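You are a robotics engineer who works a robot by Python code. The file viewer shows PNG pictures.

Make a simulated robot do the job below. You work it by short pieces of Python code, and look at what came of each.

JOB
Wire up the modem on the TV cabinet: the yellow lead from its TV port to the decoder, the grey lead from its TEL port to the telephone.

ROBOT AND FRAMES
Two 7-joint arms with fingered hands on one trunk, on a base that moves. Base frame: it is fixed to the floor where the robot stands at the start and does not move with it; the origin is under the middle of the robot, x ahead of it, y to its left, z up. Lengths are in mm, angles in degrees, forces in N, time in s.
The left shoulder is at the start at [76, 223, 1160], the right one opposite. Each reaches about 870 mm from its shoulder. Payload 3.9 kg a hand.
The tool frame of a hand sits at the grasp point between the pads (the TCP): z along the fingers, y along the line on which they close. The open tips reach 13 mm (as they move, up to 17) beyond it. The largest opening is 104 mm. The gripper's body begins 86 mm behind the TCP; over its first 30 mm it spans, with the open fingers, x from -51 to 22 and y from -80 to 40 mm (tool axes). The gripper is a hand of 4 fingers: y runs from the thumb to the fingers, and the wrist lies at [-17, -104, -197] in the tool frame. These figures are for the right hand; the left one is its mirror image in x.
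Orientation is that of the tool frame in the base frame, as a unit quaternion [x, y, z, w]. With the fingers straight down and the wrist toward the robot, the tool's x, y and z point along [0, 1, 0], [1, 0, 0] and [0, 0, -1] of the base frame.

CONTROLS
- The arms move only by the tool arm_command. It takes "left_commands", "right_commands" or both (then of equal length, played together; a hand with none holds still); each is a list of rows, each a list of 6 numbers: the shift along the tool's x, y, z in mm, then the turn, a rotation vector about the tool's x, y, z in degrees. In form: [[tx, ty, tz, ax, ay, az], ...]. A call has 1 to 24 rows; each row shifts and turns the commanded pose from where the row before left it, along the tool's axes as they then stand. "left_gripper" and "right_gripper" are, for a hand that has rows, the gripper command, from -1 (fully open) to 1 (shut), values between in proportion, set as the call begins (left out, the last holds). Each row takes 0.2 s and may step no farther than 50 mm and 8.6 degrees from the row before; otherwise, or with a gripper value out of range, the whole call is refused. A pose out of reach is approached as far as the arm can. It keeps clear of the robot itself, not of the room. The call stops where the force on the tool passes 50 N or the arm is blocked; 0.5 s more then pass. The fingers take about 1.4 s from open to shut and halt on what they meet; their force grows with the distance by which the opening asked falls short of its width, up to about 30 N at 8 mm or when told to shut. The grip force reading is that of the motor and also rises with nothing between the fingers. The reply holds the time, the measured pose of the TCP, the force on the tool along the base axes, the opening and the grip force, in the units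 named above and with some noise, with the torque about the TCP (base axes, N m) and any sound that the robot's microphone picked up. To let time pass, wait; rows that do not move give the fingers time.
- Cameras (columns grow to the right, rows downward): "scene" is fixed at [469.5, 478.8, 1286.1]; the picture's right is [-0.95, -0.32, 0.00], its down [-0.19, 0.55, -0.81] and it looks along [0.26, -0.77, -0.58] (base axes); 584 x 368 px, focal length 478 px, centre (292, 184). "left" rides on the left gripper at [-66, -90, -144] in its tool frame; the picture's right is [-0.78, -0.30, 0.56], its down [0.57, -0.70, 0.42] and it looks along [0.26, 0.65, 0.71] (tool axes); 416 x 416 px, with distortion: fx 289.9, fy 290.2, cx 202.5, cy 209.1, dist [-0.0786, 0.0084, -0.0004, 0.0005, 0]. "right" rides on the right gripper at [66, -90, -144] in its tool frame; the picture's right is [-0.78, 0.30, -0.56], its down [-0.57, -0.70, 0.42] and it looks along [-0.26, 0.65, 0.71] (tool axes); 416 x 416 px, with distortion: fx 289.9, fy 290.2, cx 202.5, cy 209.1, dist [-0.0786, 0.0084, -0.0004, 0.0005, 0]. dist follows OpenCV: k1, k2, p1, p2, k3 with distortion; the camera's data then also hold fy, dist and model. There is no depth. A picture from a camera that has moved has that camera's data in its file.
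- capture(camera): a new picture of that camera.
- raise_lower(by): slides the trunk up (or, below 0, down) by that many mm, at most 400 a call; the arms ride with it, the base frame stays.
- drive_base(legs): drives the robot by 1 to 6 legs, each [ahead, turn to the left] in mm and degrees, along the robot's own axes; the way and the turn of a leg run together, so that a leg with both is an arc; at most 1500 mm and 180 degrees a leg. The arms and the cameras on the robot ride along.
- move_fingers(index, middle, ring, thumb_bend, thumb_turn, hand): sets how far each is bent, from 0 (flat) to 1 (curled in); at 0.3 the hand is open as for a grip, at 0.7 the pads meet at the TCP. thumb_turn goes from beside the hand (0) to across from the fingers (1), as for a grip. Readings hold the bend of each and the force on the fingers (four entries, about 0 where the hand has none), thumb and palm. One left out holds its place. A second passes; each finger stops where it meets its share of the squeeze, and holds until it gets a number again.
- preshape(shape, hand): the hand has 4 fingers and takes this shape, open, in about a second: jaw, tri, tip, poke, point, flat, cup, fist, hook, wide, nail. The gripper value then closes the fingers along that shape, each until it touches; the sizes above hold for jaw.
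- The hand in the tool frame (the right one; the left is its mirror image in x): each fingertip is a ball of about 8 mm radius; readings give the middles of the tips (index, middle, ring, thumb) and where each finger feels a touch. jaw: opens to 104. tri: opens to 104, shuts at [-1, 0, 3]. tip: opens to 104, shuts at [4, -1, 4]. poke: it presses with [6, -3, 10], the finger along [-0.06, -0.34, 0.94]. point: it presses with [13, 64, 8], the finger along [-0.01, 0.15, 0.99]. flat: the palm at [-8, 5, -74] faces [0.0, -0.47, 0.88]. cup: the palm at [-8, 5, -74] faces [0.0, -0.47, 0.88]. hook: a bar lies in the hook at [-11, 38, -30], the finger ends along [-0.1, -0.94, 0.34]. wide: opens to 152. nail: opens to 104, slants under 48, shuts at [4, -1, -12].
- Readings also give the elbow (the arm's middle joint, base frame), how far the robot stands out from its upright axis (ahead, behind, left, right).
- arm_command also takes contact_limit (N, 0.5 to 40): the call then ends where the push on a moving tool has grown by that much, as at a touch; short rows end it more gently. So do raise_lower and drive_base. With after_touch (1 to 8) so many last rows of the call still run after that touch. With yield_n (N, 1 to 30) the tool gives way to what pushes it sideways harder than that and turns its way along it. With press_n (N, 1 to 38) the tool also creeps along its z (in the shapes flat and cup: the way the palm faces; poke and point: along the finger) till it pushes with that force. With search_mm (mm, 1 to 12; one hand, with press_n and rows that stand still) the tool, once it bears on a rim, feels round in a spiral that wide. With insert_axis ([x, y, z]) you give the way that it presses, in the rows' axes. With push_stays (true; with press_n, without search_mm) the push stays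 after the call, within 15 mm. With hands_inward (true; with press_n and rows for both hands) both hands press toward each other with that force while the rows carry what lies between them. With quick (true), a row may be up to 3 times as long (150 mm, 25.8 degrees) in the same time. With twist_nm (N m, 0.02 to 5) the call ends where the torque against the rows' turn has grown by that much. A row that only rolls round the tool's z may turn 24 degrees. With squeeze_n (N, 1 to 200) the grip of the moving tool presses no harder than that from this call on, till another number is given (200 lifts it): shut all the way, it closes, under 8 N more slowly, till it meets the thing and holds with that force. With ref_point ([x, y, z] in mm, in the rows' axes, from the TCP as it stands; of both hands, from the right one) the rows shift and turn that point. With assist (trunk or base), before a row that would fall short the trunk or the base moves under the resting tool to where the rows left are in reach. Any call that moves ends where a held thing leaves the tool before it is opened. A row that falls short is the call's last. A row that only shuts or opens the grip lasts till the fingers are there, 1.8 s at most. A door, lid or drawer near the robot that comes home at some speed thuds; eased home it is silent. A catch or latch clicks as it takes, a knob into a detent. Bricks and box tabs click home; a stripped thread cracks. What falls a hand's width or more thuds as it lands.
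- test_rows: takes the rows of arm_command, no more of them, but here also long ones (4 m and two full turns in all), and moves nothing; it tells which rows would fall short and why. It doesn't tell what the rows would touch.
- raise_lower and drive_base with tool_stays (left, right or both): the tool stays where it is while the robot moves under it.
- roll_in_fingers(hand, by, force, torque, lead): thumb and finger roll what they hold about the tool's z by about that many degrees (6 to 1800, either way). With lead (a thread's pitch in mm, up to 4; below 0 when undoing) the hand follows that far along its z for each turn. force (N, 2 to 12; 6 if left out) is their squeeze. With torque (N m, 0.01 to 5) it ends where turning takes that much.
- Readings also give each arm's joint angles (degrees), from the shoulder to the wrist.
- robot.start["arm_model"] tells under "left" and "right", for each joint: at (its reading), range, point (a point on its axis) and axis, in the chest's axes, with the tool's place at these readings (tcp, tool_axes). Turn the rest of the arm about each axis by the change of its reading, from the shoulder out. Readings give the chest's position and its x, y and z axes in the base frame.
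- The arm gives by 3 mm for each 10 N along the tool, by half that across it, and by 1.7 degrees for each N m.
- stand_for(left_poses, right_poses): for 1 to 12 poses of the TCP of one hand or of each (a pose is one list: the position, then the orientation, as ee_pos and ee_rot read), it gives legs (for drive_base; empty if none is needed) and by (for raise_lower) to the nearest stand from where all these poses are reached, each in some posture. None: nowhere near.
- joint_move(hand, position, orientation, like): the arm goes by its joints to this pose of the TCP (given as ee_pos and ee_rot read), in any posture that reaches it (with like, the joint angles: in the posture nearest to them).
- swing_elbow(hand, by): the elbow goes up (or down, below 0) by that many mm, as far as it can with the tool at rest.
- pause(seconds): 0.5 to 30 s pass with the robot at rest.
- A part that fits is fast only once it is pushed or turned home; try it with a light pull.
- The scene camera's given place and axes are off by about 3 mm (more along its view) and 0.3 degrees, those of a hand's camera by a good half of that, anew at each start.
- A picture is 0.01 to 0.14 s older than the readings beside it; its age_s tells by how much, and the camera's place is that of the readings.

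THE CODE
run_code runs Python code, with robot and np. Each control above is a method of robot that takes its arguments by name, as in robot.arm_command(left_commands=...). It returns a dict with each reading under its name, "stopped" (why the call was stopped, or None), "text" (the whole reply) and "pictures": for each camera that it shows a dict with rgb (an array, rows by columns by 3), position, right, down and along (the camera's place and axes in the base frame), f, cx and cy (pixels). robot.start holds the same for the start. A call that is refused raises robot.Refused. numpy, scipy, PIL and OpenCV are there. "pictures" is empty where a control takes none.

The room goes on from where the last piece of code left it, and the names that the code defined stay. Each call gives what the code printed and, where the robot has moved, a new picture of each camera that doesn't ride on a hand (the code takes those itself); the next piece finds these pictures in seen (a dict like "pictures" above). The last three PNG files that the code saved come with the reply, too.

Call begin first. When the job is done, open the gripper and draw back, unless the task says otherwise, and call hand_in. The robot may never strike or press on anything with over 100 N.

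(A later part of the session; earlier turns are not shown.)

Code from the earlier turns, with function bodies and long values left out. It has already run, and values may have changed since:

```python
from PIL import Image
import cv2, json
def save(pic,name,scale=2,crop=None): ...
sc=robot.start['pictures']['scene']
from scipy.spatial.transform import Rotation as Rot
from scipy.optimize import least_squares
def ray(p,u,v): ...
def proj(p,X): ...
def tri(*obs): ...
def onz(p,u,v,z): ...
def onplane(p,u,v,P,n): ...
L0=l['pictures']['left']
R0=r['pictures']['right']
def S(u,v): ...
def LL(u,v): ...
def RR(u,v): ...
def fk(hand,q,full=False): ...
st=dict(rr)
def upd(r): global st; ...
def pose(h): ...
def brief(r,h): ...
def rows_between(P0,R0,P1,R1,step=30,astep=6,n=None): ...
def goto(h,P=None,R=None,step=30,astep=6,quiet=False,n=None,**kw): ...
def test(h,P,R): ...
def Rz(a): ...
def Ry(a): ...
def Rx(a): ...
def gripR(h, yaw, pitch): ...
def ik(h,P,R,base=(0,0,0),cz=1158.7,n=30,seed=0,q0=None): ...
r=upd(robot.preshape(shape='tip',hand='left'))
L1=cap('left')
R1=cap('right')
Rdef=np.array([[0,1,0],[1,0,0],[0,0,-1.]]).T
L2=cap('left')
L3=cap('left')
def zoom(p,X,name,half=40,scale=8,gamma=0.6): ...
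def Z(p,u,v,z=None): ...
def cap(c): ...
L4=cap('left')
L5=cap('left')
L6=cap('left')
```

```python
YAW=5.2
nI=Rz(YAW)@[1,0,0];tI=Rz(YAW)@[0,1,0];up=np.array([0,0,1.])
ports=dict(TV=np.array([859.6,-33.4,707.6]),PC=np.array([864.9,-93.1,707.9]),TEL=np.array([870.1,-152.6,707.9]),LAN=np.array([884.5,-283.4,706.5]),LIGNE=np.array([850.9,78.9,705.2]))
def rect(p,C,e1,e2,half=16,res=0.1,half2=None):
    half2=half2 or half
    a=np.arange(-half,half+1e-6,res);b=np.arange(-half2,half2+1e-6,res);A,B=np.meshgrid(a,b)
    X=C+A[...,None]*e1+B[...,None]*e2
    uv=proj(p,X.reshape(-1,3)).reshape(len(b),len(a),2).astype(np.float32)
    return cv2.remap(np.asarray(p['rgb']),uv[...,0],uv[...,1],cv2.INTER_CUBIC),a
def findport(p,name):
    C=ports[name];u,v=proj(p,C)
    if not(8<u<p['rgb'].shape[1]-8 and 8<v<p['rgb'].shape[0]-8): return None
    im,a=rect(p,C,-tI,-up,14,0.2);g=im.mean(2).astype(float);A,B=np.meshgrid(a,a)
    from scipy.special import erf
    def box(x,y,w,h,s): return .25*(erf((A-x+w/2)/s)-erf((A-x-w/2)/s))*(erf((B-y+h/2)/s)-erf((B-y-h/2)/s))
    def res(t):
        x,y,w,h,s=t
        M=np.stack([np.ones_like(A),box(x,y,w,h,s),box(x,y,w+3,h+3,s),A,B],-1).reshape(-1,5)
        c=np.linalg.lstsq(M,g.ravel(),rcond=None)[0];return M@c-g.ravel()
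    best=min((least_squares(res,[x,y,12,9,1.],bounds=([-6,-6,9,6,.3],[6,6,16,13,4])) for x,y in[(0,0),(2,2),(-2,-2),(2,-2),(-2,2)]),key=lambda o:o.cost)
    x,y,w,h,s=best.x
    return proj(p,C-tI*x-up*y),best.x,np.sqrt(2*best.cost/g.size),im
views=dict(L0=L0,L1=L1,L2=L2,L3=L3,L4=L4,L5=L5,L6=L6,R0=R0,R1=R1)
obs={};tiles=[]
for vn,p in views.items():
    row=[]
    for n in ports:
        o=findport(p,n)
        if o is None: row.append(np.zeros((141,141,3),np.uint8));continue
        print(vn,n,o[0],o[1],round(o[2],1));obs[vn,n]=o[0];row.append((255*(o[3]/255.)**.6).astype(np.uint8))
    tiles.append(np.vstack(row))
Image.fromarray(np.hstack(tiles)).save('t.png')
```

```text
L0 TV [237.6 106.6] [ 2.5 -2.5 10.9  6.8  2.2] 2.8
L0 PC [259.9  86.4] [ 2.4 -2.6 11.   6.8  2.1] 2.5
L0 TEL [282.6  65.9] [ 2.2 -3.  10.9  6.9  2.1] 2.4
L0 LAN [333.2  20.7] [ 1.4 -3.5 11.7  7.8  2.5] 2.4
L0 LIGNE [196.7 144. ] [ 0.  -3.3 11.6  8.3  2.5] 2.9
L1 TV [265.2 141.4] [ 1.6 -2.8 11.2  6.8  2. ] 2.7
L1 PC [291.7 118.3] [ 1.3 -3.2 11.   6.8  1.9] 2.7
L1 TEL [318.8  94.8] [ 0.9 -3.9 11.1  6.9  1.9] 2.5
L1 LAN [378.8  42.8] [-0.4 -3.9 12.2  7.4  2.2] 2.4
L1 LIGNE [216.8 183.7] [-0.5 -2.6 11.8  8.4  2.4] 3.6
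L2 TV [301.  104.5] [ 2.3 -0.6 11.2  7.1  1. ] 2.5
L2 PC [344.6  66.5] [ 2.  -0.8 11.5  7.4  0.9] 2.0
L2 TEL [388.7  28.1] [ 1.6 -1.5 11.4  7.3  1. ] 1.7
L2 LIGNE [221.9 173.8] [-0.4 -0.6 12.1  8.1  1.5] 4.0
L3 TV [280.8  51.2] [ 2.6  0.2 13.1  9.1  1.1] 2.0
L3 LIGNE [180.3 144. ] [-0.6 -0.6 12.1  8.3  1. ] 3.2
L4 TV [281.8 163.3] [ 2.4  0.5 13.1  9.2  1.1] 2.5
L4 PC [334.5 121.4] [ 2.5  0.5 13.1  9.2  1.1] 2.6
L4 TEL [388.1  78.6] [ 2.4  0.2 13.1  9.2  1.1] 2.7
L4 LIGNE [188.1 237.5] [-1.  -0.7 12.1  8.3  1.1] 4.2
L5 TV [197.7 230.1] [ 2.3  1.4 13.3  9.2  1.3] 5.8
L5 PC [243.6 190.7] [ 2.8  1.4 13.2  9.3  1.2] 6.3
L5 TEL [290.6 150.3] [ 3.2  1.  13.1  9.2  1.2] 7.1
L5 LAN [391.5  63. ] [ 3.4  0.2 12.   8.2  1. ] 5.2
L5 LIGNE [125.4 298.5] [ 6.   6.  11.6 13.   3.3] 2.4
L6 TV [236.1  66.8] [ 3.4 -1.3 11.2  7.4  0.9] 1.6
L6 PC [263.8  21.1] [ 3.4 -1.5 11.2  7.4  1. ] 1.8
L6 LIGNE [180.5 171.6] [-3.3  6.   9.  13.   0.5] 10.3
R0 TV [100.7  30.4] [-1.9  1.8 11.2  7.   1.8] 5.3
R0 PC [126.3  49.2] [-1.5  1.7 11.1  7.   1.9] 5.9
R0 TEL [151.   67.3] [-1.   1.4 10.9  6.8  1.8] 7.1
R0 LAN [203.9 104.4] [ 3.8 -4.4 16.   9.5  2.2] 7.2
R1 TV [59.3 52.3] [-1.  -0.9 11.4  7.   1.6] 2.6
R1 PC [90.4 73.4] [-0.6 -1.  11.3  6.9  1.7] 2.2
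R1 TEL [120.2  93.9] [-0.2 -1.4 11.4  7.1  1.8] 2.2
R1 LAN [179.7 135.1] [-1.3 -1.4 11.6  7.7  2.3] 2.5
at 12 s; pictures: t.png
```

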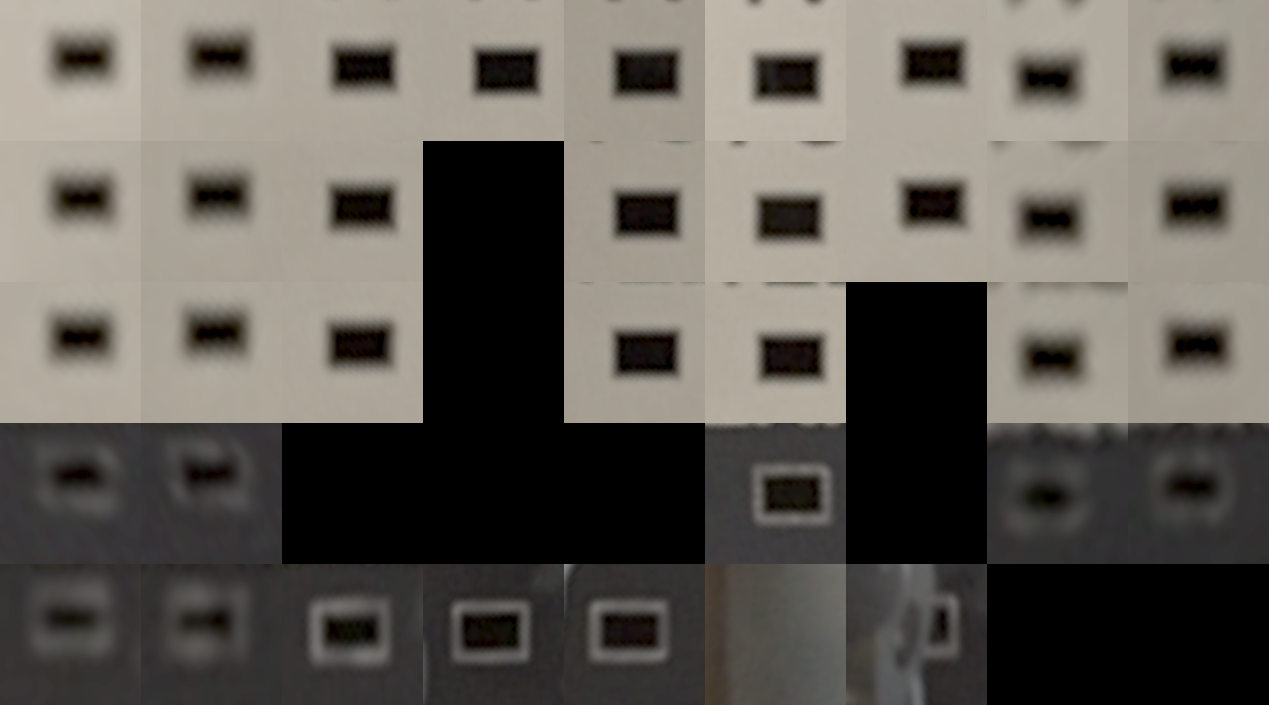

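```python
for k in[('L5','LIGNE'),('L6','LIGNE'),('R0','LAN')]: obs.pop(k,None)
for vn,p in views.items(): p['name']='left' if vn[0]=='L' else 'right'
sc['name']='scene'
def raw(p):
    if 'raw' not in p: p['raw']={k:np.array(p[k],float) for k in('position','right','down','along')}
    return p['raw']
def corrected(p,c):
    w=raw(p);M=np.c_[w['right'],w['down'],w['along']];U,_,Vt=np.linalg.svd(M);M=U@Vt
    M2=M@Rot.from_rotvec(np.radians(c[3:6])).as_matrix()
    q=dict(p);q.update(position=w['position']+M@c[:3],right=M2[:,0],down=M2[:,1],along=M2[:,2]);return q
CAL={k:np.zeros(6) for k in('left','right','scene')}
def bundle():
    names=list(ports);cams=list(CAL)
    def f(x):
        P=x[:15].reshape(5,3);C=dict(zip(cams,x[15:].reshape(3,6)));r=[]
        cv={vn:corrected(p,C[p['name']]) for vn,p in views.items()}
        for (vn,n),uv in obs.items(): r+=list((proj(cv[vn],P[names.index(n)])-uv)/0.4)
        for k in cams: s=2 if k=='scene' else 1;r+=list(C[k][:3]/(1.7*s))+list(C[k][3:]/(.17*s))
        return np.array(r)
    o=least_squares(f,np.r_[np.ravel([ports[n] for n in names]),np.zeros(18)])
    sd=np.sqrt(np.diag(np.linalg.inv(o.jac.T@o.jac)))
    for i,n in enumerate(names): ports[n]=o.x[3*i:3*i+3];print(n,ports[n],sd[3*i:3*i+3])
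    for i,k in enumerate(cams): CAL[k]=o.x[15+6*i:21+6*i];print(k,np.round(CAL[k],2).tolist())
    print('rms',np.sqrt(np.mean(o.fun[:2*len(obs)]**2))*.4)
    for p in views.values(): p.update(corrected(p,CAL[p['name']]))
    return o
views['S']=sc
for n in('TV','PC','TEL','LIGNE'):
    o=findport(sc,n);print(n,o[0],o[1]);obs['S',n]=o[0]
o=bundle()
d=ports['TV']-ports['TEL'];print('yaw',np.degrees(np.arctan2(-d[0],d[1])))
def cap(c):
    p=robot.capture(camera=c)['pictures'][c]
    if c!='scene': p['tool']=pose(c)
    p['name']=c;p.update(corrected(p,CAL[c]))
    return p
_=zoom(L6,(765,52,662),'z1.png',45,10)
_=zoom(L4,(777,40,662),'z2.png',45,10)
```

```text
TV [173.9 250.3] [ 0.2  3.3 13.7  9.6  2.5]
PC [187.6 228.3] [-0.5  2.9 16.  10.9  4. ]
TEL [199.9 208.5] [-1.3  2.2 16.  11.3  4. ]
LIGNE [140.4 299.9] [-4.3 -2.1 16.  11.5  2.2]
TV [858.5 -36.2 704.7] [0.7 1.  1. ]
PC [864.3 -96.  704.7] [0.8 1.  0.9]
TEL [ 871.1 -155.9  703.9] [0.9 1.  0.9]
LAN [ 885.1 -286.8  702.8] [1.4 1.2 1.2]
LIGNE [849.4  78.8 703.5] [0.9 1.  1.1]
left [0.84, 0.52, 1.65, -0.23, 0.25, 0.18]
right [0.21, 3.8, -0.09, -0.13, 0.14, 0.06]
scene [2.4, 0.42, 1.0, 0.22, -0.07, -0.48]
rms 0.33124536068274263
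yaw 5.998989310817499
z1.png origin 233 148 scale 10
z2.png origin 213 248 scale 10
at 12 s; pictures: z1.png, z2.png
```

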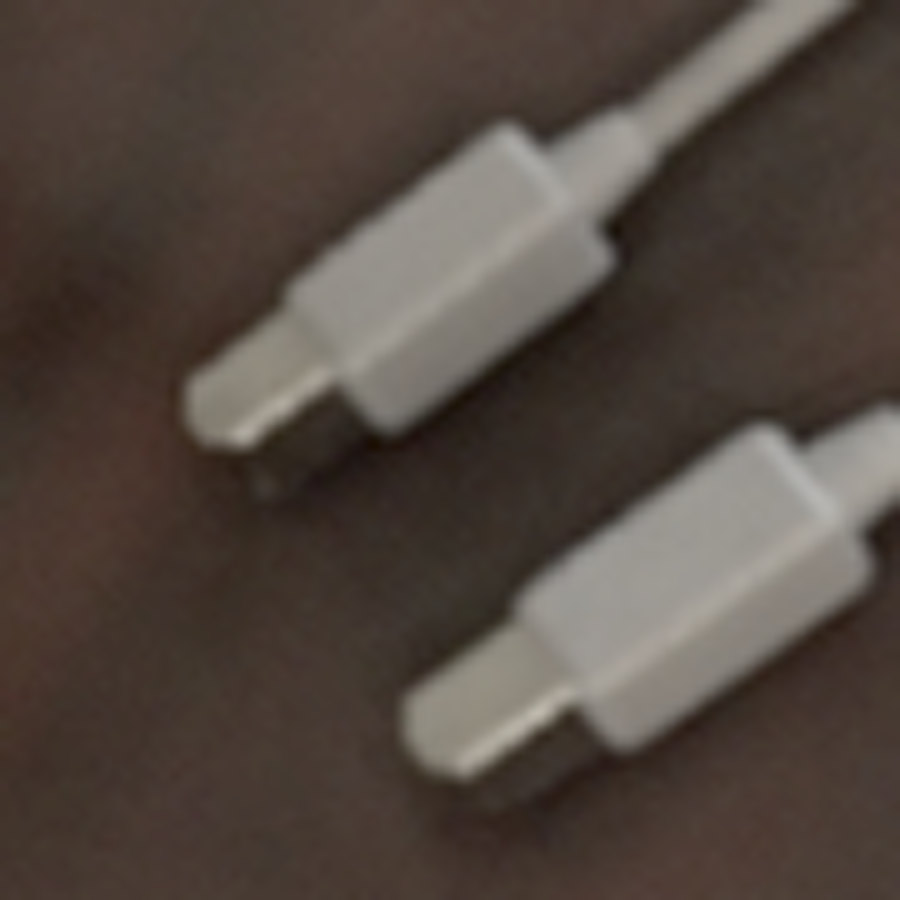

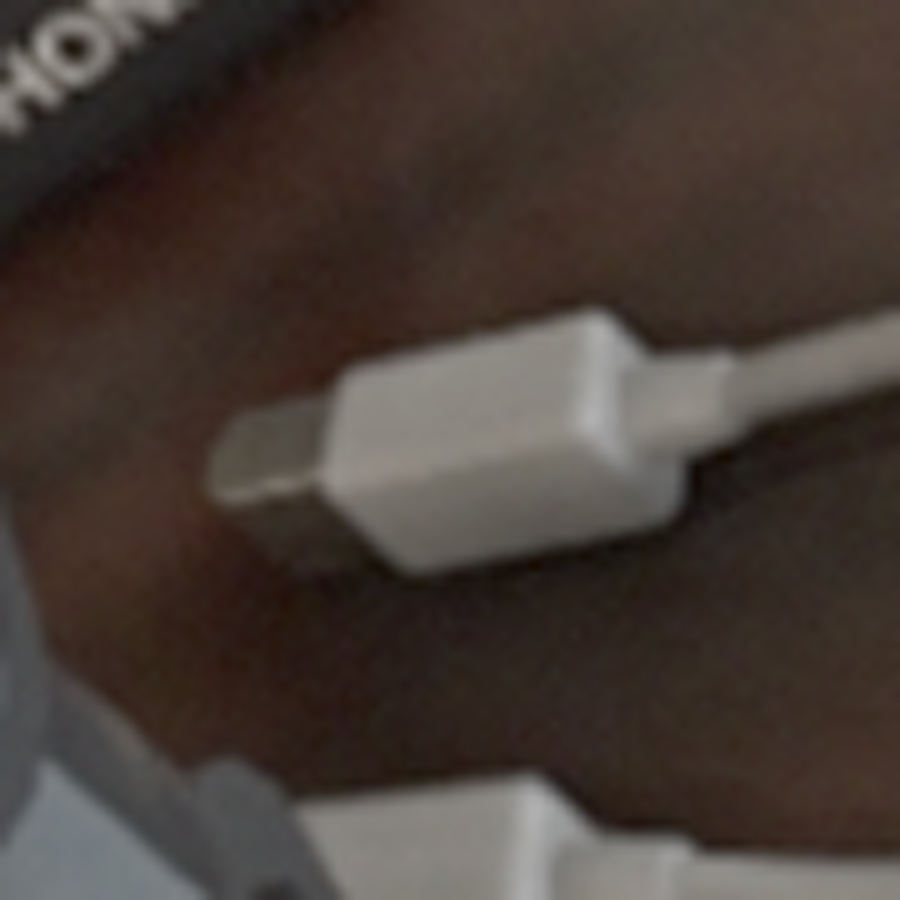

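```python
def plugR(t): return Rz(t[3])@Ry(t[4])@Rx(t[5])
def corner(t,dims,key):
    L,W,H=dims
    return t[:3]+plugR(t)@np.array([0 if key[0]=='f' else -L,W/2*(1 if key[1]=='l' else -1),H/2*(1 if key[2]=='t' else -1)])
def fitplug(ob,t0,dims=None,d0=(25,14,12)):
    def f(x):
        d=dims if dims is not None else x[6:]
        return np.concatenate([proj(p,corner(x[:6],d,k))-[u,v] for k,(p,u,v) in ob])
    o=least_squares(f,np.r_[t0,d0] if dims is None else np.array(t0,float))
    print(o.x,'rms px',np.round(np.sqrt(np.mean(o.fun**2)),2));return o.x
z6=(233,148,10);z3=(217,164,9);z4=(213,248,10)
K=['frt','rrt','rlt','flt','flb','rlb']
def OB(p,z,pts,K=K): return [(k,Z(p,u,v,z)) for k,(u,v) in zip(K,pts)]
og1=OB(L6,z6,[(280,298),(503,115),(572,200),(338,378),(392,442),(622,265)])+OB(L3,z3,[(362,212),(628,122),(645,238),(378,315),(430,382),(702,297)])+OB(L4,z4,[(340,370),(600,302),(592,435),(320,490),(408,580),(680,522)])
og2=OB(L6,z6,[(508,612),(762,418),(845,520),(585,700),(627,758),(880,575)])+OB(L3,z3,[(386,603),(688,533),(712,668),(408,738),(465,788),(756,720)])
g1=fitplug(og1,[783,48,660,60,0,0]);g2=fitplug(og2,[747,65,660,60,0,0])
print('tips',tri(Z(L6,205,415,z6),Z(L3,243,305,z3),Z(L4,213,470,z4)),tri(Z(L6,420,740,z6),Z(L3,257,705,z3)))
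```

```text
[781.9  48.3 659.8  66.8   1.3  -0.3  25.7  11.7  13. ] rms px 0.39
[745.3  64.5 658.9  68.   -0.7  -0.6  25.9  11.8  13.2] rms px 0.31
tips (array([786.4,  59.8, 666.2]), [0.6, 0.4, 0.4]) (array([750. ,  76.2, 666.3]), [0.4, 0.5])
at 12 s; pictures: none, as the robot has not moved
```

```python
def grid(im,res,step=2):
    im=(255*(im/255.)**.5).astype(np.uint8).copy();h,w=im.shape[:2]
    for k in range(-30,31):
        y=int(round(h//2+k*step/res));x=int(round(w//2+k*step/res))
        c=(255,0,0) if k==0 else (0,255,0)
        if 0<=y<h: im[y,:12]=c;im[y,-12:]=c
        if 0<=x<w: im[:12,x]=c;im[-12:,x]=c
    return im
T=[]
for g in (g1,g2):
    R=plugR(g);row=[]
    for p in (L3,L6):
        a,_=rect(p,g[:3]+R@[-5,0,6],R[:,0],-R[:,1],26,0.1,12)
        b,_=rect(p,g[:3]+R@[-5,4.2,0],R[:,0],-R[:,2],26,0.1,12)
        row.append(np.vstack([grid(a,.1),grid(b,.1)]))
    T.append(np.hstack(row))
Image.fromarray(np.vstack(T)).save('t.png')
```

```text
at 12 s; pictures: t.png
```

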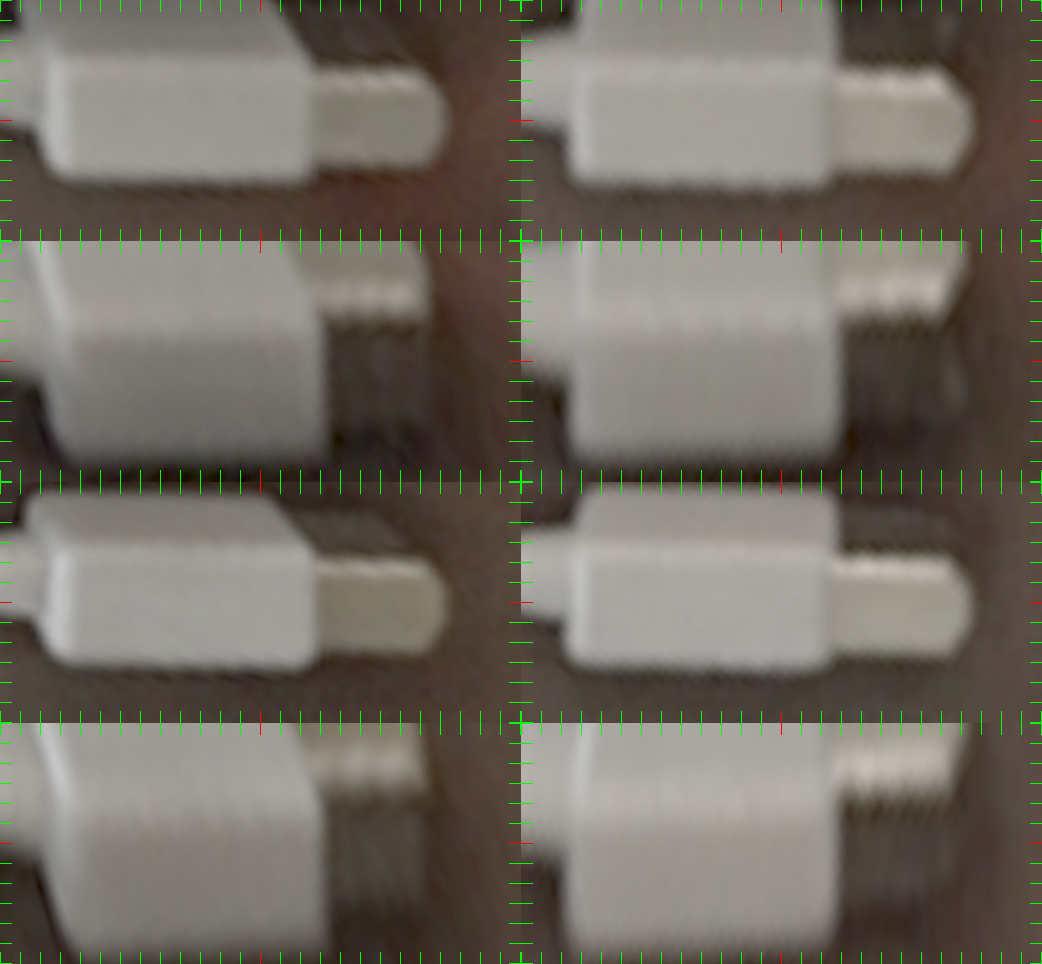

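```python
H2=lambda p,u,v:(p,(u+.5)/2-.5,(v+.5)/2-.5)
print('shelf foot',onz(*H2(L6,585,718),0),onz(*H2(L0,490,580),0))
F=onz(*H2(L6,585,718),0)
print('edge',onplane(*H2(L6,0,785),F,nI),onplane(*H2(L6,0,785),F,tI))
R=Rz(-20)@Ry(28)@Rdef
print(test('left',(765,100,725),R))
goto('left',(765,100,730),R)
L7=cap('left');save(L7,'l.png');_=zoom(L7,(765,52,662),'z1.png',50,9,gamma=.8)
```

```text
shelf foot [800.9 302.2   0. ] [823.4 352.5   0. ]
edge [801.6 295.2 769.7] [808.1 302.9 764.8]
every row is in reach
left fingertips at the last pose, as now bent (base frame): [[807.0, 72.0, 696.0], [785.0, 104.0, 768.0], [792.0, 122.0, 777.0], [714.0, 118.0, 753.0]]
t=13.4 stop=None pos=[763.3  99.2 730.6] F=[-0.1  0.1  0. ] T=[0.02, 0.0, 0.0] open=97.9 gf=0.1 ff=[0.0, 0.1, 0.0, 0.1, 0.0, 0.1] q=[53.8, 23.4, -57.0, 60.6, 54.7, -73.1, 22.5]
   >> left joints allow a turn about the tool's z of: [30.0, -60.0]
   err [-1.7 -0.8  0.6] 0.2
z1.png origin 214 156 scale 9
at 13 s; pictures: scene, l.png, z1.png
```

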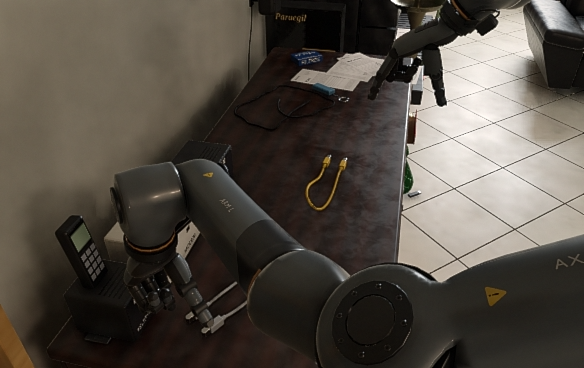

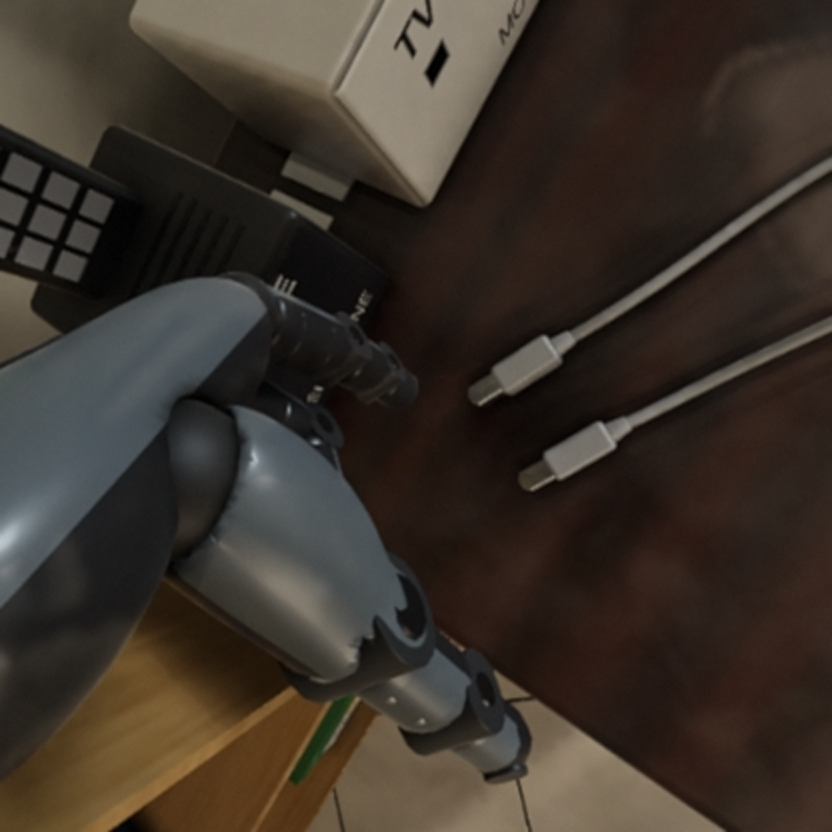

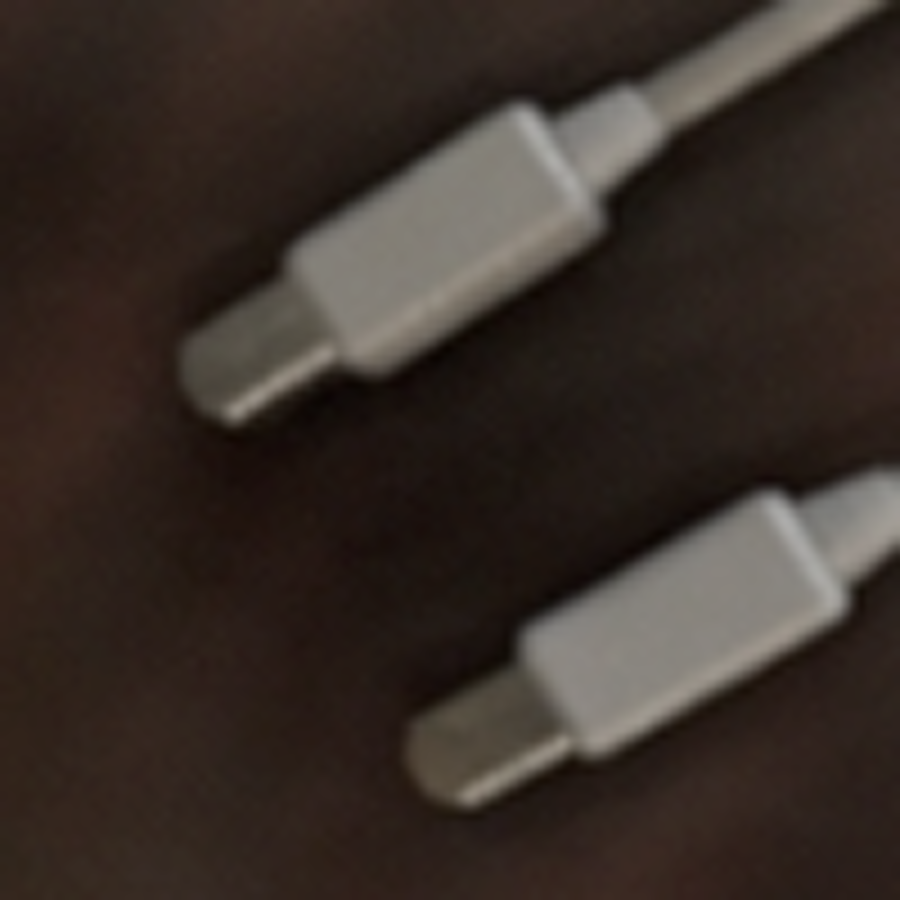

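```python
import matplotlib;matplotlib.use('Agg');import matplotlib.pyplot as plt
fig,ax=plt.subplots(2,4,figsize=(16,8))
for i,g in enumerate((g1,g2)):
    R=plugR(g)
    for j,p in enumerate((L7,L6,L3,L4)):
        d=R.T@(g[:3]-p['position']);th=np.arctan2(d[1],-d[2])
        e2=R@[0,np.cos(th),np.sin(th)]
        for x0 in(-13,6):
            im,a=rect(p,g[:3]+R@[x0,0,0],e2,R[:,0],14,0.1,1.5)
            ax[i,j].plot(a,im.mean((0,2)))
        ax[i,j].set_title(f'g{i+1} theta {np.degrees(th):.0f}');ax[i,j].set_xticks(range(-14,15,2));ax[i,j].grid()
plt.tight_layout();plt.savefig('t.png',dpi=90);plt.close()
```

```text
Traceback (most recent call last):
  File "code13", line 2, in <module>
    import matplotlib;matplotlib.use('Agg');import matplotlib.pyplot as plt
    ^^^^^^^^^^^^^^^^^
ModuleNotFoundError: No module named 'matplotlib'
at 13 s; pictures: none, as the robot has not moved
```

```python
def plot(curves,title,xr=14,W=400,H=300,ymax=170):
    im=np.full((H,W,3),255,np.uint8)
    for k in range(-xr,xr+1,2):
        x=int((k+xr)/(2*xr)*(W-1));cv2.line(im,(x,0),(x,H),(220,220,220) if k else (150,150,150),1);cv2.putText(im,str(k),(x-8,H-4),0,.35,(0,0,0))
    for (a,y),c in zip(curves,[(0,0,255),(255,0,0),(0,160,0)]):
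        cv2.polylines(im,[np.c_[(a+xr)/(2*xr)*(W-1),H-15-y/ymax*(H-20)].astype(np.int32)],False,c,1,cv2.LINE_AA)
    cv2.putText(im,title,(5,15),0,.5,(0,0,0));return im
T=[]
for i,g in enumerate((g1,g2)):
    R=plugR(g);row=[]
    for j,p in enumerate((L7,L6,L3,L4)):
        d=R.T@(g[:3]-p['position']);th=np.arctan2(d[1],-d[2])
        e2=R@[0,np.cos(th),np.sin(th)];cs=[]
        for x0 in(-13,6):
            im,a=rect(p,g[:3]+R@[x0,0,0],e2,R[:,0],14,0.1,1.5);cs.append((a,im.mean((0,2))))
        row.append(plot(cs,f'g{i+1} theta {np.degrees(th):.0f}'))
    T.append(np.hstack(row))
Image.fromarray(np.vstack(T)).save('t.png')
```

```text
at 13 s; pictures: t.png
```

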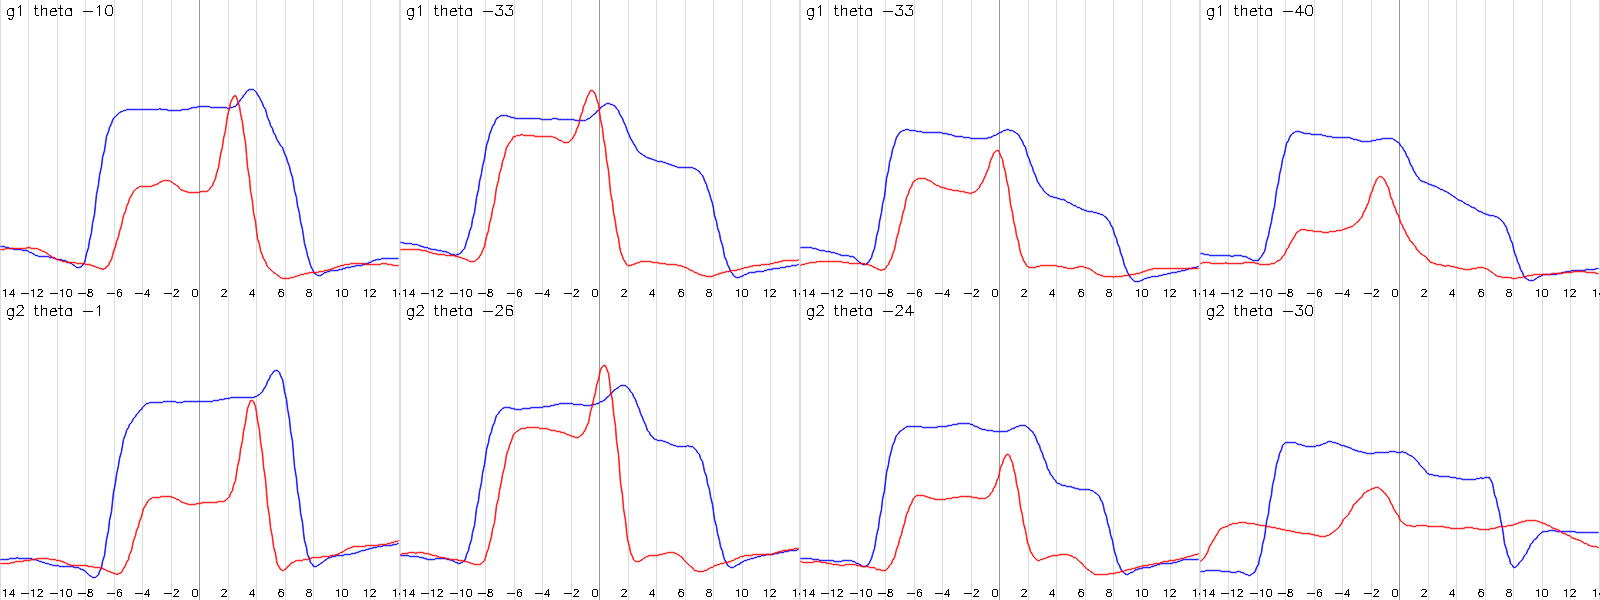

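```python
goto('left',(700,130,830),Rdef,quiet=True)
goto('left',(600,220,900),Rdef)
for o in ik('right',(620,-500,760),Rdef,base=(132,-2,0),cz=1158,n=10): print(round(o[0]),o[1],o[2],o[3])
print(test('right',(620,-500,760),Rdef))
```

```text
t=16.8 stop=None pos=[602.  220.6 901.7] F=[ 0.5  0.  -0.2] T=[0.0, -0.03, 0.01] open=97.9 gf=0.0 ff=[0.0, 0.0, 0.0, 0.0, 0.0, 0.0] q=[10.1, 73.5, -29.0, 142.2, 32.6, -74.3, 64.7]
   >> left joints allow a turn about the tool's z of: [240.0, -90.0]
   err [2.  0.6 1.7] 0.4
41 [-10.9  41.8  10.2 102.7  44.7 -58.8  -2.5] [ 177.4 -421.8  945.6] [ 515.6 -516.7  956.5]
41 [ 14.8  97.1 -60.9 103.   36.2 -10.6  61.2] [ 240.7 -513.1 1174.4] [ 515.5 -516.7  956.4]
23 [ 73.9   0.2 114.3  90.5 -31.8 -76.6 -90.4] [ 491.5 -191.2 1068.1] [ 515.7 -516.7  956.5]
23 [  -6.5   33.8   28.2   86.1 -129.1   63.8  149.3] [ 194.9 -397.8  924.5] [ 515.6 -516.8  956.5]
17 [ 14.   95.  -56.4  86.5 -59.   11.7 154.5] [ 243.4 -513.1 1165.5] [ 515.5 -516.9  956.5]
right hand would fall short: row 9, 10, 11, 12 (row 9: joint 1 at its end (1 is at the shoulder); short by 9.0 mm and 0.0 degrees; another posture of the arm reaches the last pose; with assist the robot looks for a place from which the rows are in reach)
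right fingertips at the last pose, as now bent (base frame): [[678.0, -488.0, 758.0], [617.0, -511.0, 807.0], [613.0, -530.0, 815.0], [560.0, -500.0, 760.0]]
at 17 s; pictures: scene
```

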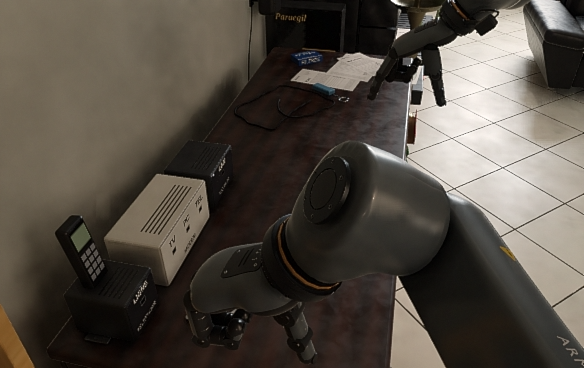

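```python
def jm(h,P,R,like=None):
    kw=dict(hand=h,position=[float(x) for x in P],orientation=[float(x) for x in Rot.from_matrix(R).as_quat()])
    if like is not None: kw['like']=[float(x) for x in like]
    r=upd(robot.joint_move(**kw));brief(r,h);return r
jm('right',(620,-480,850),Rdef,[-5,50,-5,110,40,-60,10])
R2=cap('right')
goto('right',(665,-520,720),Rdef)
R3=cap('right');save(R3,'r.png');_=zoom(R3,(680,-468,660),'z1.png',50,9,gamma=.7)
```

```text
t=20.0 stop=None pos=[ 620.4 -479.2  849.7] F=[ 0.4 -0.1 -0.5] T=[0.01, -0.01, -0.01] open=98.4 gf=0.1 ff=[0.0, 0.0, 0.0, 0.0, 0.0, 0.1] q=[-16.8, 61.4, 10.2, 114.1, 54.5, -57.8, 13.7]
t=21.5 stop=None pos=[ 664.9 -521.8  721.1] F=[ 0.2 -0.1  0.2] T=[-0.02, -0.02, 0.01] open=98.4 gf=0.1 ff=[0.0, 0.1, 0.0, 0.0, 0.0, 0.0] q=[-1.0, 53.9, -6.6, 86.2, 53.4, -44.8, 0.6]
   >> right joints allow a turn about the tool's z of: [150.0, -70.0]
   err [-0.1 -1.8  1.1] 0.6
z1.png origin 56 177 scale 9
at 21 s; pictures: scene, r.png, z1.png
```

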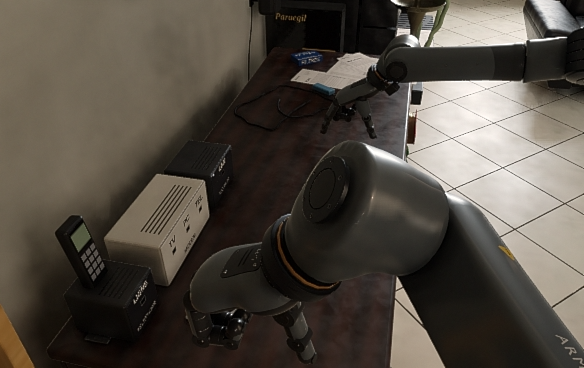

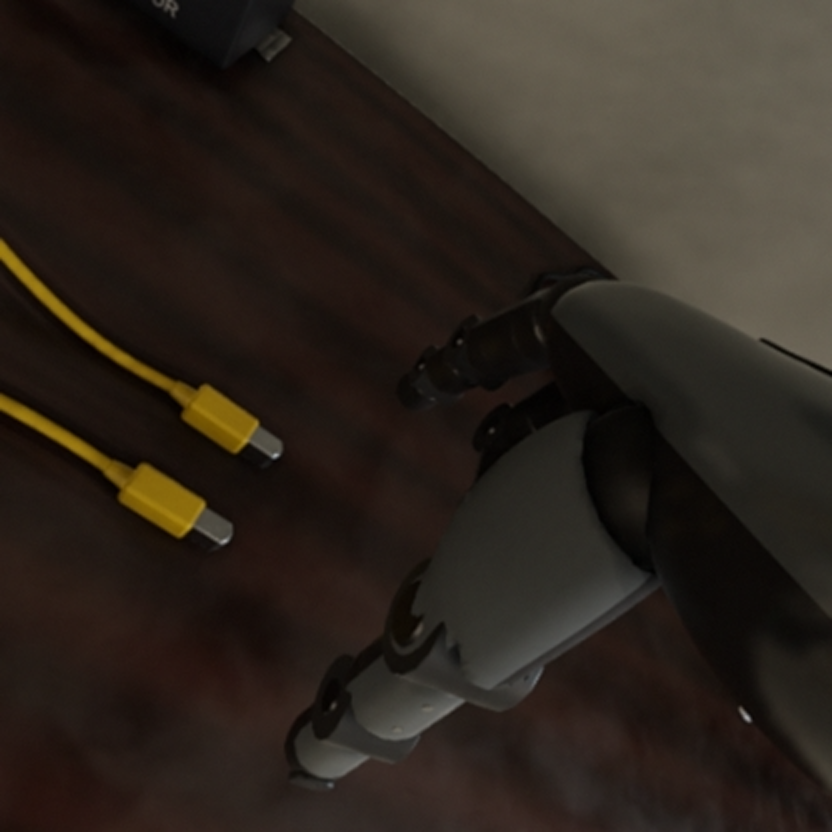

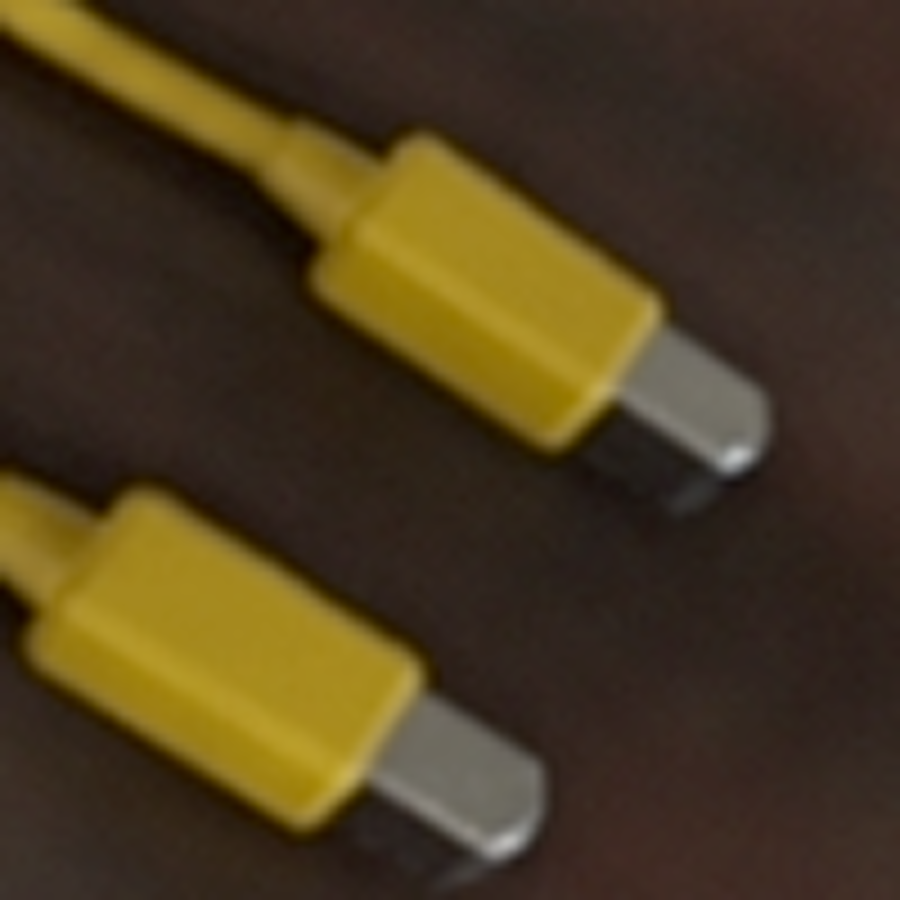

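```python
R=Rz(70)@Ry(-30)@Rdef
P=(770,-500,735)
print(test('right',P,R))
for o in ik('right',P,R,base=(132,-2,0),cz=1158,n=10): print(round(o[0]),o[1],o[2],o[3])
```

```text
right hand would fall short: row 8, 9, 10, 11, 12 (row 8: the arm is stretched; short by 8.0 mm and 6.0 degrees; no clear posture reaches the last pose from here; it does with the base 200.0 mm ahead and 0.0 to the left and the trunk moved by -150.0; with assist the robot looks for a place from which the rows are in reach)
right fingertips at the last pose, as now bent (base frame): [[775.0, -447.0, 761.0], [771.0, -527.0, 773.0], [786.0, -541.0, 778.0], [752.0, -548.0, 704.0]]
at 21 s; pictures: scene
```

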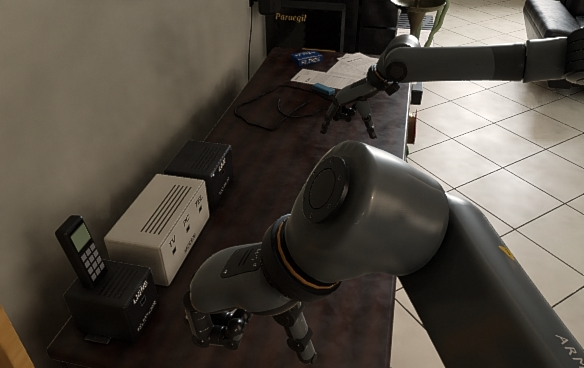

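```python
R=Rz(25)@Ry(-45)@Rdef
P=(660,-500,730)
print(test('right',P,R))
goto('right',(665,-515,760),Rz(12)@Ry(-25)@Rdef,quiet=True)
goto('right',P,R)
R4=cap('right');save(R4,'r.png');_=zoom(R4,(680,-468,660),'z1.png',45,10,gamma=.6)
```

```text
every row is in reach
right fingertips at the last pose, as now bent (base frame): [[693.0, -470.0, 768.0], [632.0, -524.0, 760.0], [632.0, -545.0, 762.0], [621.0, -517.0, 686.0]]
t=24.1 stop=None pos=[ 660.1 -499.6  728.3] F=[ 0.4  0.5 -0.1] T=[0.01, 0.0, 0.01] open=98.4 gf=0.0 ff=[0.0, 0.0, 0.0, 0.0, 0.1, 0.1] q=[-1.5, 35.3, 25.2, 64.5, 118.3, -59.5, -95.5]
   >> right joints allow a turn about the tool's z of: [80.0, -100.0]
   err [ 0.1  0.4 -1.7] 0.2
z1.png origin 71 259 scale 10
at 24 s; pictures: scene, r.png, z1.png
```

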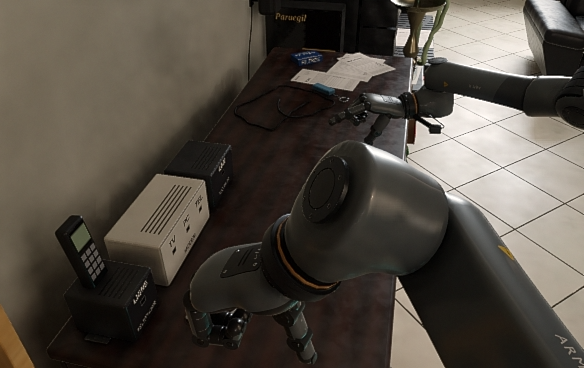

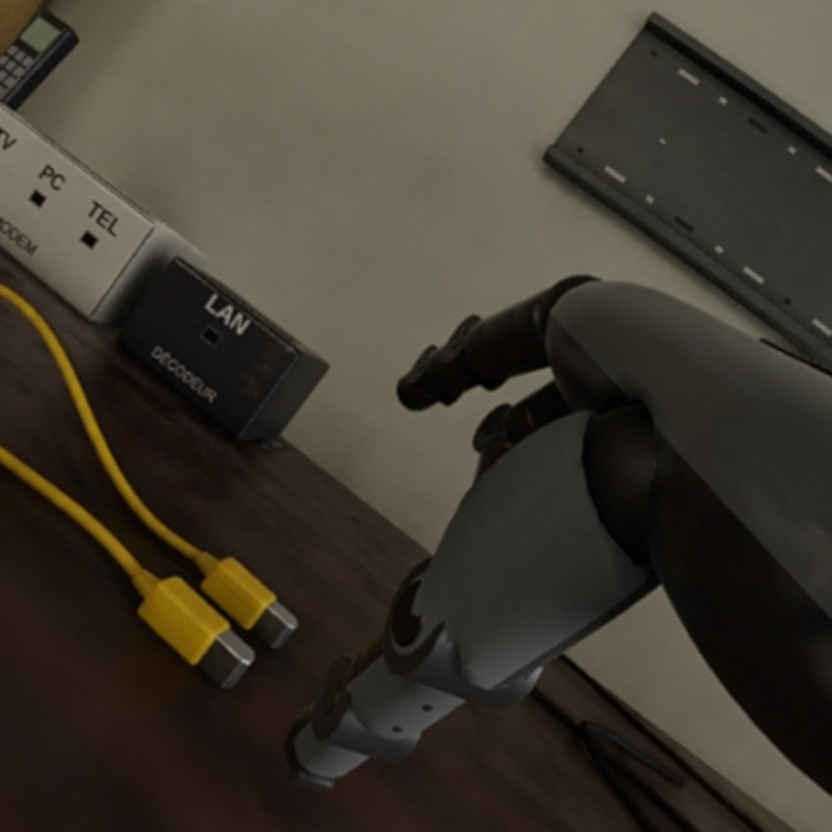

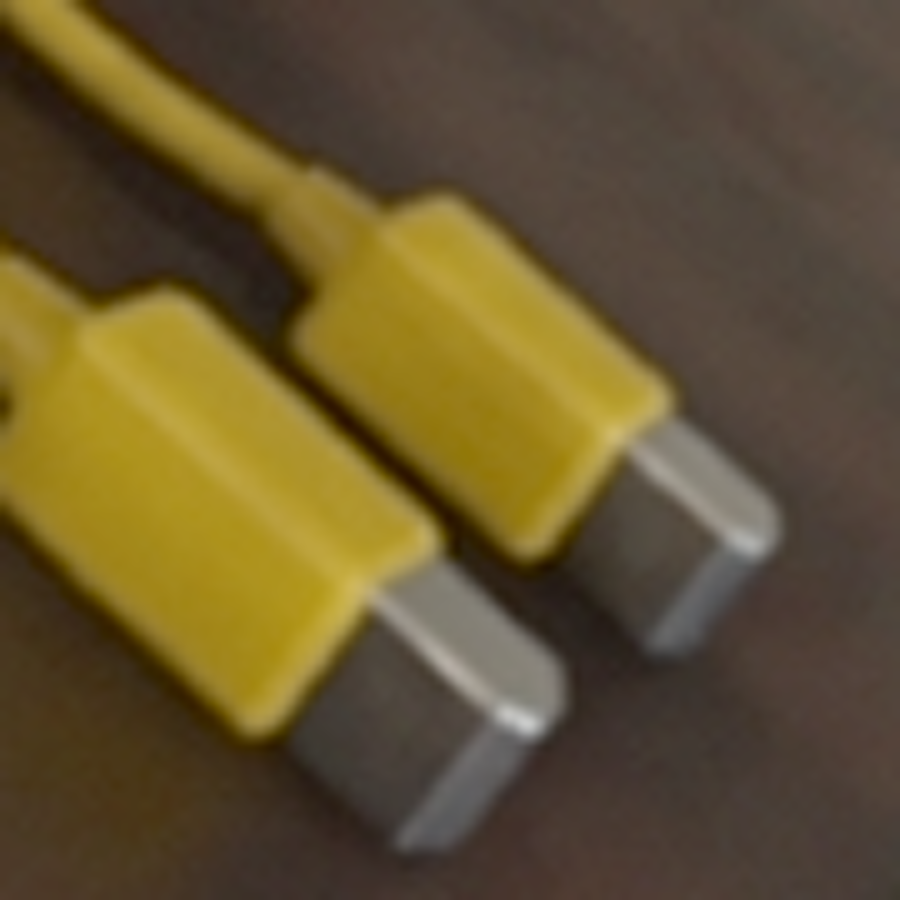

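```python
KY=['rlt','flt','frt','rrt','rrb','frb']
za=(56,177,9);zb=(71,259,10)
oy1=OB(R3,za,[(415,122),(670,303),(605,388),(350,210),(302,285),(552,460)],KY)+OB(R4,zb,[(445,183),(682,405),(612,438),(378,222),(280,345),(527,572)],KY)
oy2=OB(R3,za,[(143,478),(432,668),(348,778),(60,592),(15,650),(303,840)],KY)+OB(R4,zb,[(172,278),(452,540),(355,585),(75,330),(255,750)],['rlt','flt','frt','rrt','frb'])
y1=fitplug(oy1,[700,-470,660,-90,0,0]);y2=fitplug(oy2,[660,-470,660,-90,0,0])
goto('right',(640,-420,860),Rz(10)@Ry(-10)@Rdef,quiet=True)
def grip(h,g,n=1,**kw):
    r=upd(robot.arm_command(**{h+'_commands':[[0]*6]*n,h+'_gripper':g},**kw));return r
for g in(-0.5,0,0.3,0.5,0.65,0.8,1):
    r=grip('right',g,3);print(g,r['right_opening'],r['right_bend'],r['right_fingertips'],r['right_grip_force'])
r=grip('right',0.75,3)
R5=cap('right');save(R5,'r.png')
```

```text
[ 696.  -475.9  658.1  -91.4   -0.4   -0.4   26.3   11.6   13.4] rms px 0.46
[ 654.5 -475.6  659.1  -91.7   -1.3   -0.8   26.    11.7   13.2] rms px 0.57
-0.5 80.4 [0.4, 0.93, 0.95, 0.4, 0.99] [[11.0, 45.2, 5.5], [-11.0, -2.9, -45.7], [-30.2, -6.7, -54.0], [-0.2, -47.5, 3.1]] 0.1
0 49.1 [0.51, 0.93, 0.95, 0.52, 1.0] [[10.0, 32.4, 5.4], [-11.0, -2.9, -45.7], [-30.2, -6.7, -54.0], [0.3, -33.5, 3.1]] 0.3
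0.3 35.5 [0.56, 0.93, 0.95, 0.55, 1.0] [[9.1, 25.1, 4.6], [-10.9, -3.5, -44.9], [-30.6, -6.9, -53.2], [0.0, -27.1, 2.6]] 0.1
0.5 24.1 [0.6, 0.93, 0.95, 0.6, 1.0] [[8.8, 20.1, 4.2], [-11.1, -2.9, -45.8], [-30.2, -7.0, -53.6], [0.0, -20.9, 3.6]] 0.0
0.65 16.2 [0.63, 0.93, 0.95, 0.64, 1.0] [[8.1, 16.2, 3.7], [-11.3, -3.1, -45.6], [-30.2, -7.0, -53.6], [-0.1, -17.8, 2.9]] 0.1
0.8 12.6 [0.67, 0.93, 0.95, 0.65, 1.0] [[8.5, 12.1, 3.8], [-10.8, -2.5, -46.0], [-30.2, -7.0, -53.6], [-0.1, -14.1, 1.9]] 0.0
1 0.0 [0.76, 0.95, 0.98, 0.75, 1.0] [[6.2, -11.5, -3.4], [-10.7, -1.3, -49.8], [-29.5, -7.5, -57.8], [-4.4, 5.4, -1.2]] 30.1
at 36 s; pictures: scene, r.png
```

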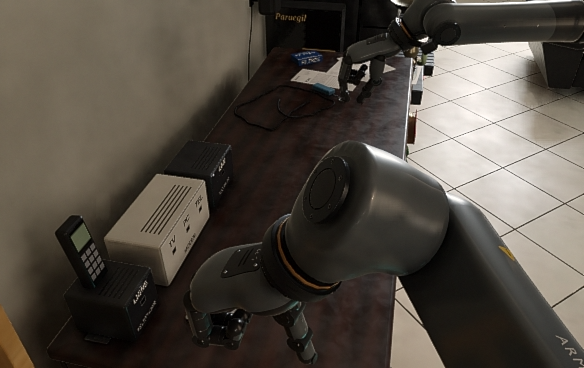

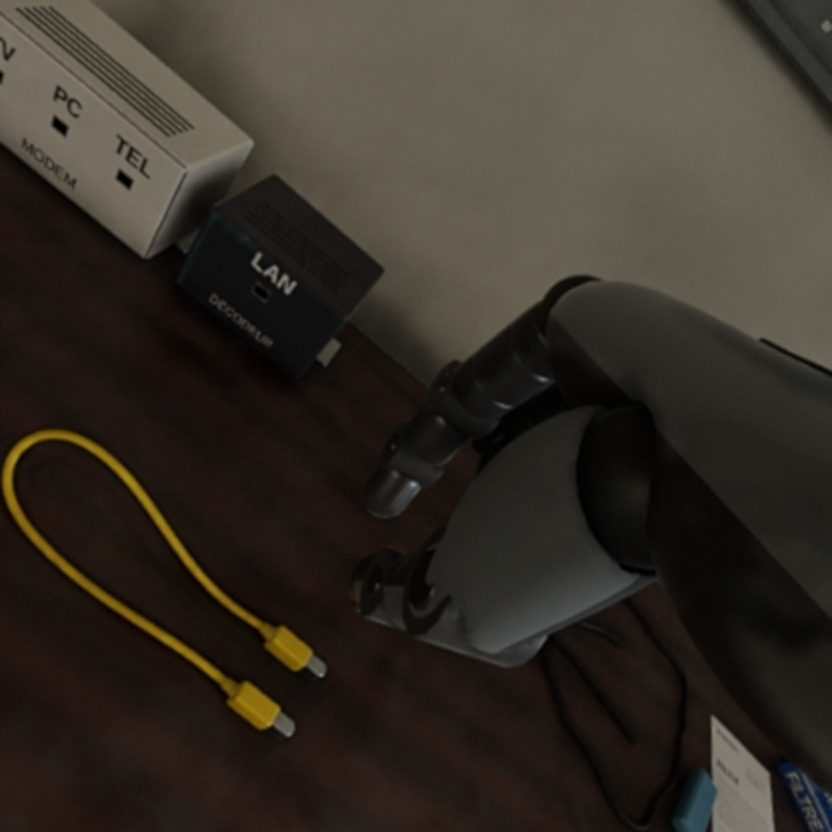

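```python
grip('right',-0.5,2)
r=upd(robot.preshape(shape='poke',hand='right'));print(r['right_fingertips'],r['right_bend'])
def tipw(h,i=0):
    P,R=pose(h);return P+R@np.array(st[h+'_fingertips'][i])
def gotip(h,X,R=None,i=0,**kw):
    if R is None: R=pose(h)[1]
    return goto(h,np.array(X)-R@np.array(st[h+'_fingertips'][i]),R,**kw)
Rp=Ry(-20)@Rdef
gotip('right',(735,-462,720),Rp)
gotip('right',(735,-462,675),Rp)
print([tipw('right',i) for i in range(4)])
gotip('right',(735,-462,655),Rp,step=2,contact_limit=2)
print(tipw('right'))
R6=cap('right');save(R6,'r.png')
```

```text
[[6.4, -4.7, 2.0], [-11.3, -2.3, -43.1], [-29.7, -6.1, -49.0], [18.1, 2.5, -32.9]] [0.72, 0.91, 0.93, 1.0, 0.85]
t=41.0 stop=None pos=[ 738.2 -467.5  722.7] F=[0.4 0.1 0.8] T=[-0.03, 0.0, -0.01] open=0.1 gf=0.0 ff=[0.1, 0.1, 0.0, 0.0, 0.0, 0.1] q=[1.0, 44.8, -11.1, 83.8, 36.7, -21.9, 10.0]
   >> right joints allow a turn about the tool's z of: [170.0, -10.0]
   err [-0.5  0.9 -0.8] 0.3
t=41.9 stop=None pos=[ 751.  -468.6  676.2] F=[-1.   0.1  0. ] T=[0.0, 0.01, 0.01] open=0.1 gf=0.0 ff=[0.0, 0.0, 0.0, 0.0, 0.0, 0.1] q=[7.0, 42.4, -16.7, 71.9, 40.5, -15.5, 5.6]
   >> right joints allow a turn about the tool's z of: [140.0, 0.0]
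   err [ 1.3 -0.2  0. ] 0.2
[array([ 738.7, -462.4,  674.2]), array([ 733.1, -479.4,  717.2]), array([ 725.7, -499.2,  723.8]), array([ 735.9, -452.1,  707.5])]
t=44.0 stop=stopped in row 8 (right hand): the force on the tool changed by as much as was asked; the commanded pose now lies on the row's line, as far along as the tool got pos=[ 748.7 -469.   664.5] F=[ 0.5 -0.1  0.4] T=[0.01, -0.01, -0.01] open=0.1 gf=0.1 ff=[0.5, 0.1, 0.1, 0.0, 0.0, 0.1] q=[7.5, 42.2, -17.9, 69.9, 41.6, -13.9, 4.6]
   >> right joints allow a turn about the tool's z of: [140.0, 0.0]
   >> stopped in row 8 (right hand): the force on the tool changed by as much as was asked; the commanded pose now lies on the row's line, as far along as the tool got
   err [ 1.4 -0.9  7.5] 0.4
[ 736.4 -462.8  662.5]
at 44 s; pictures: scene, r.png
```

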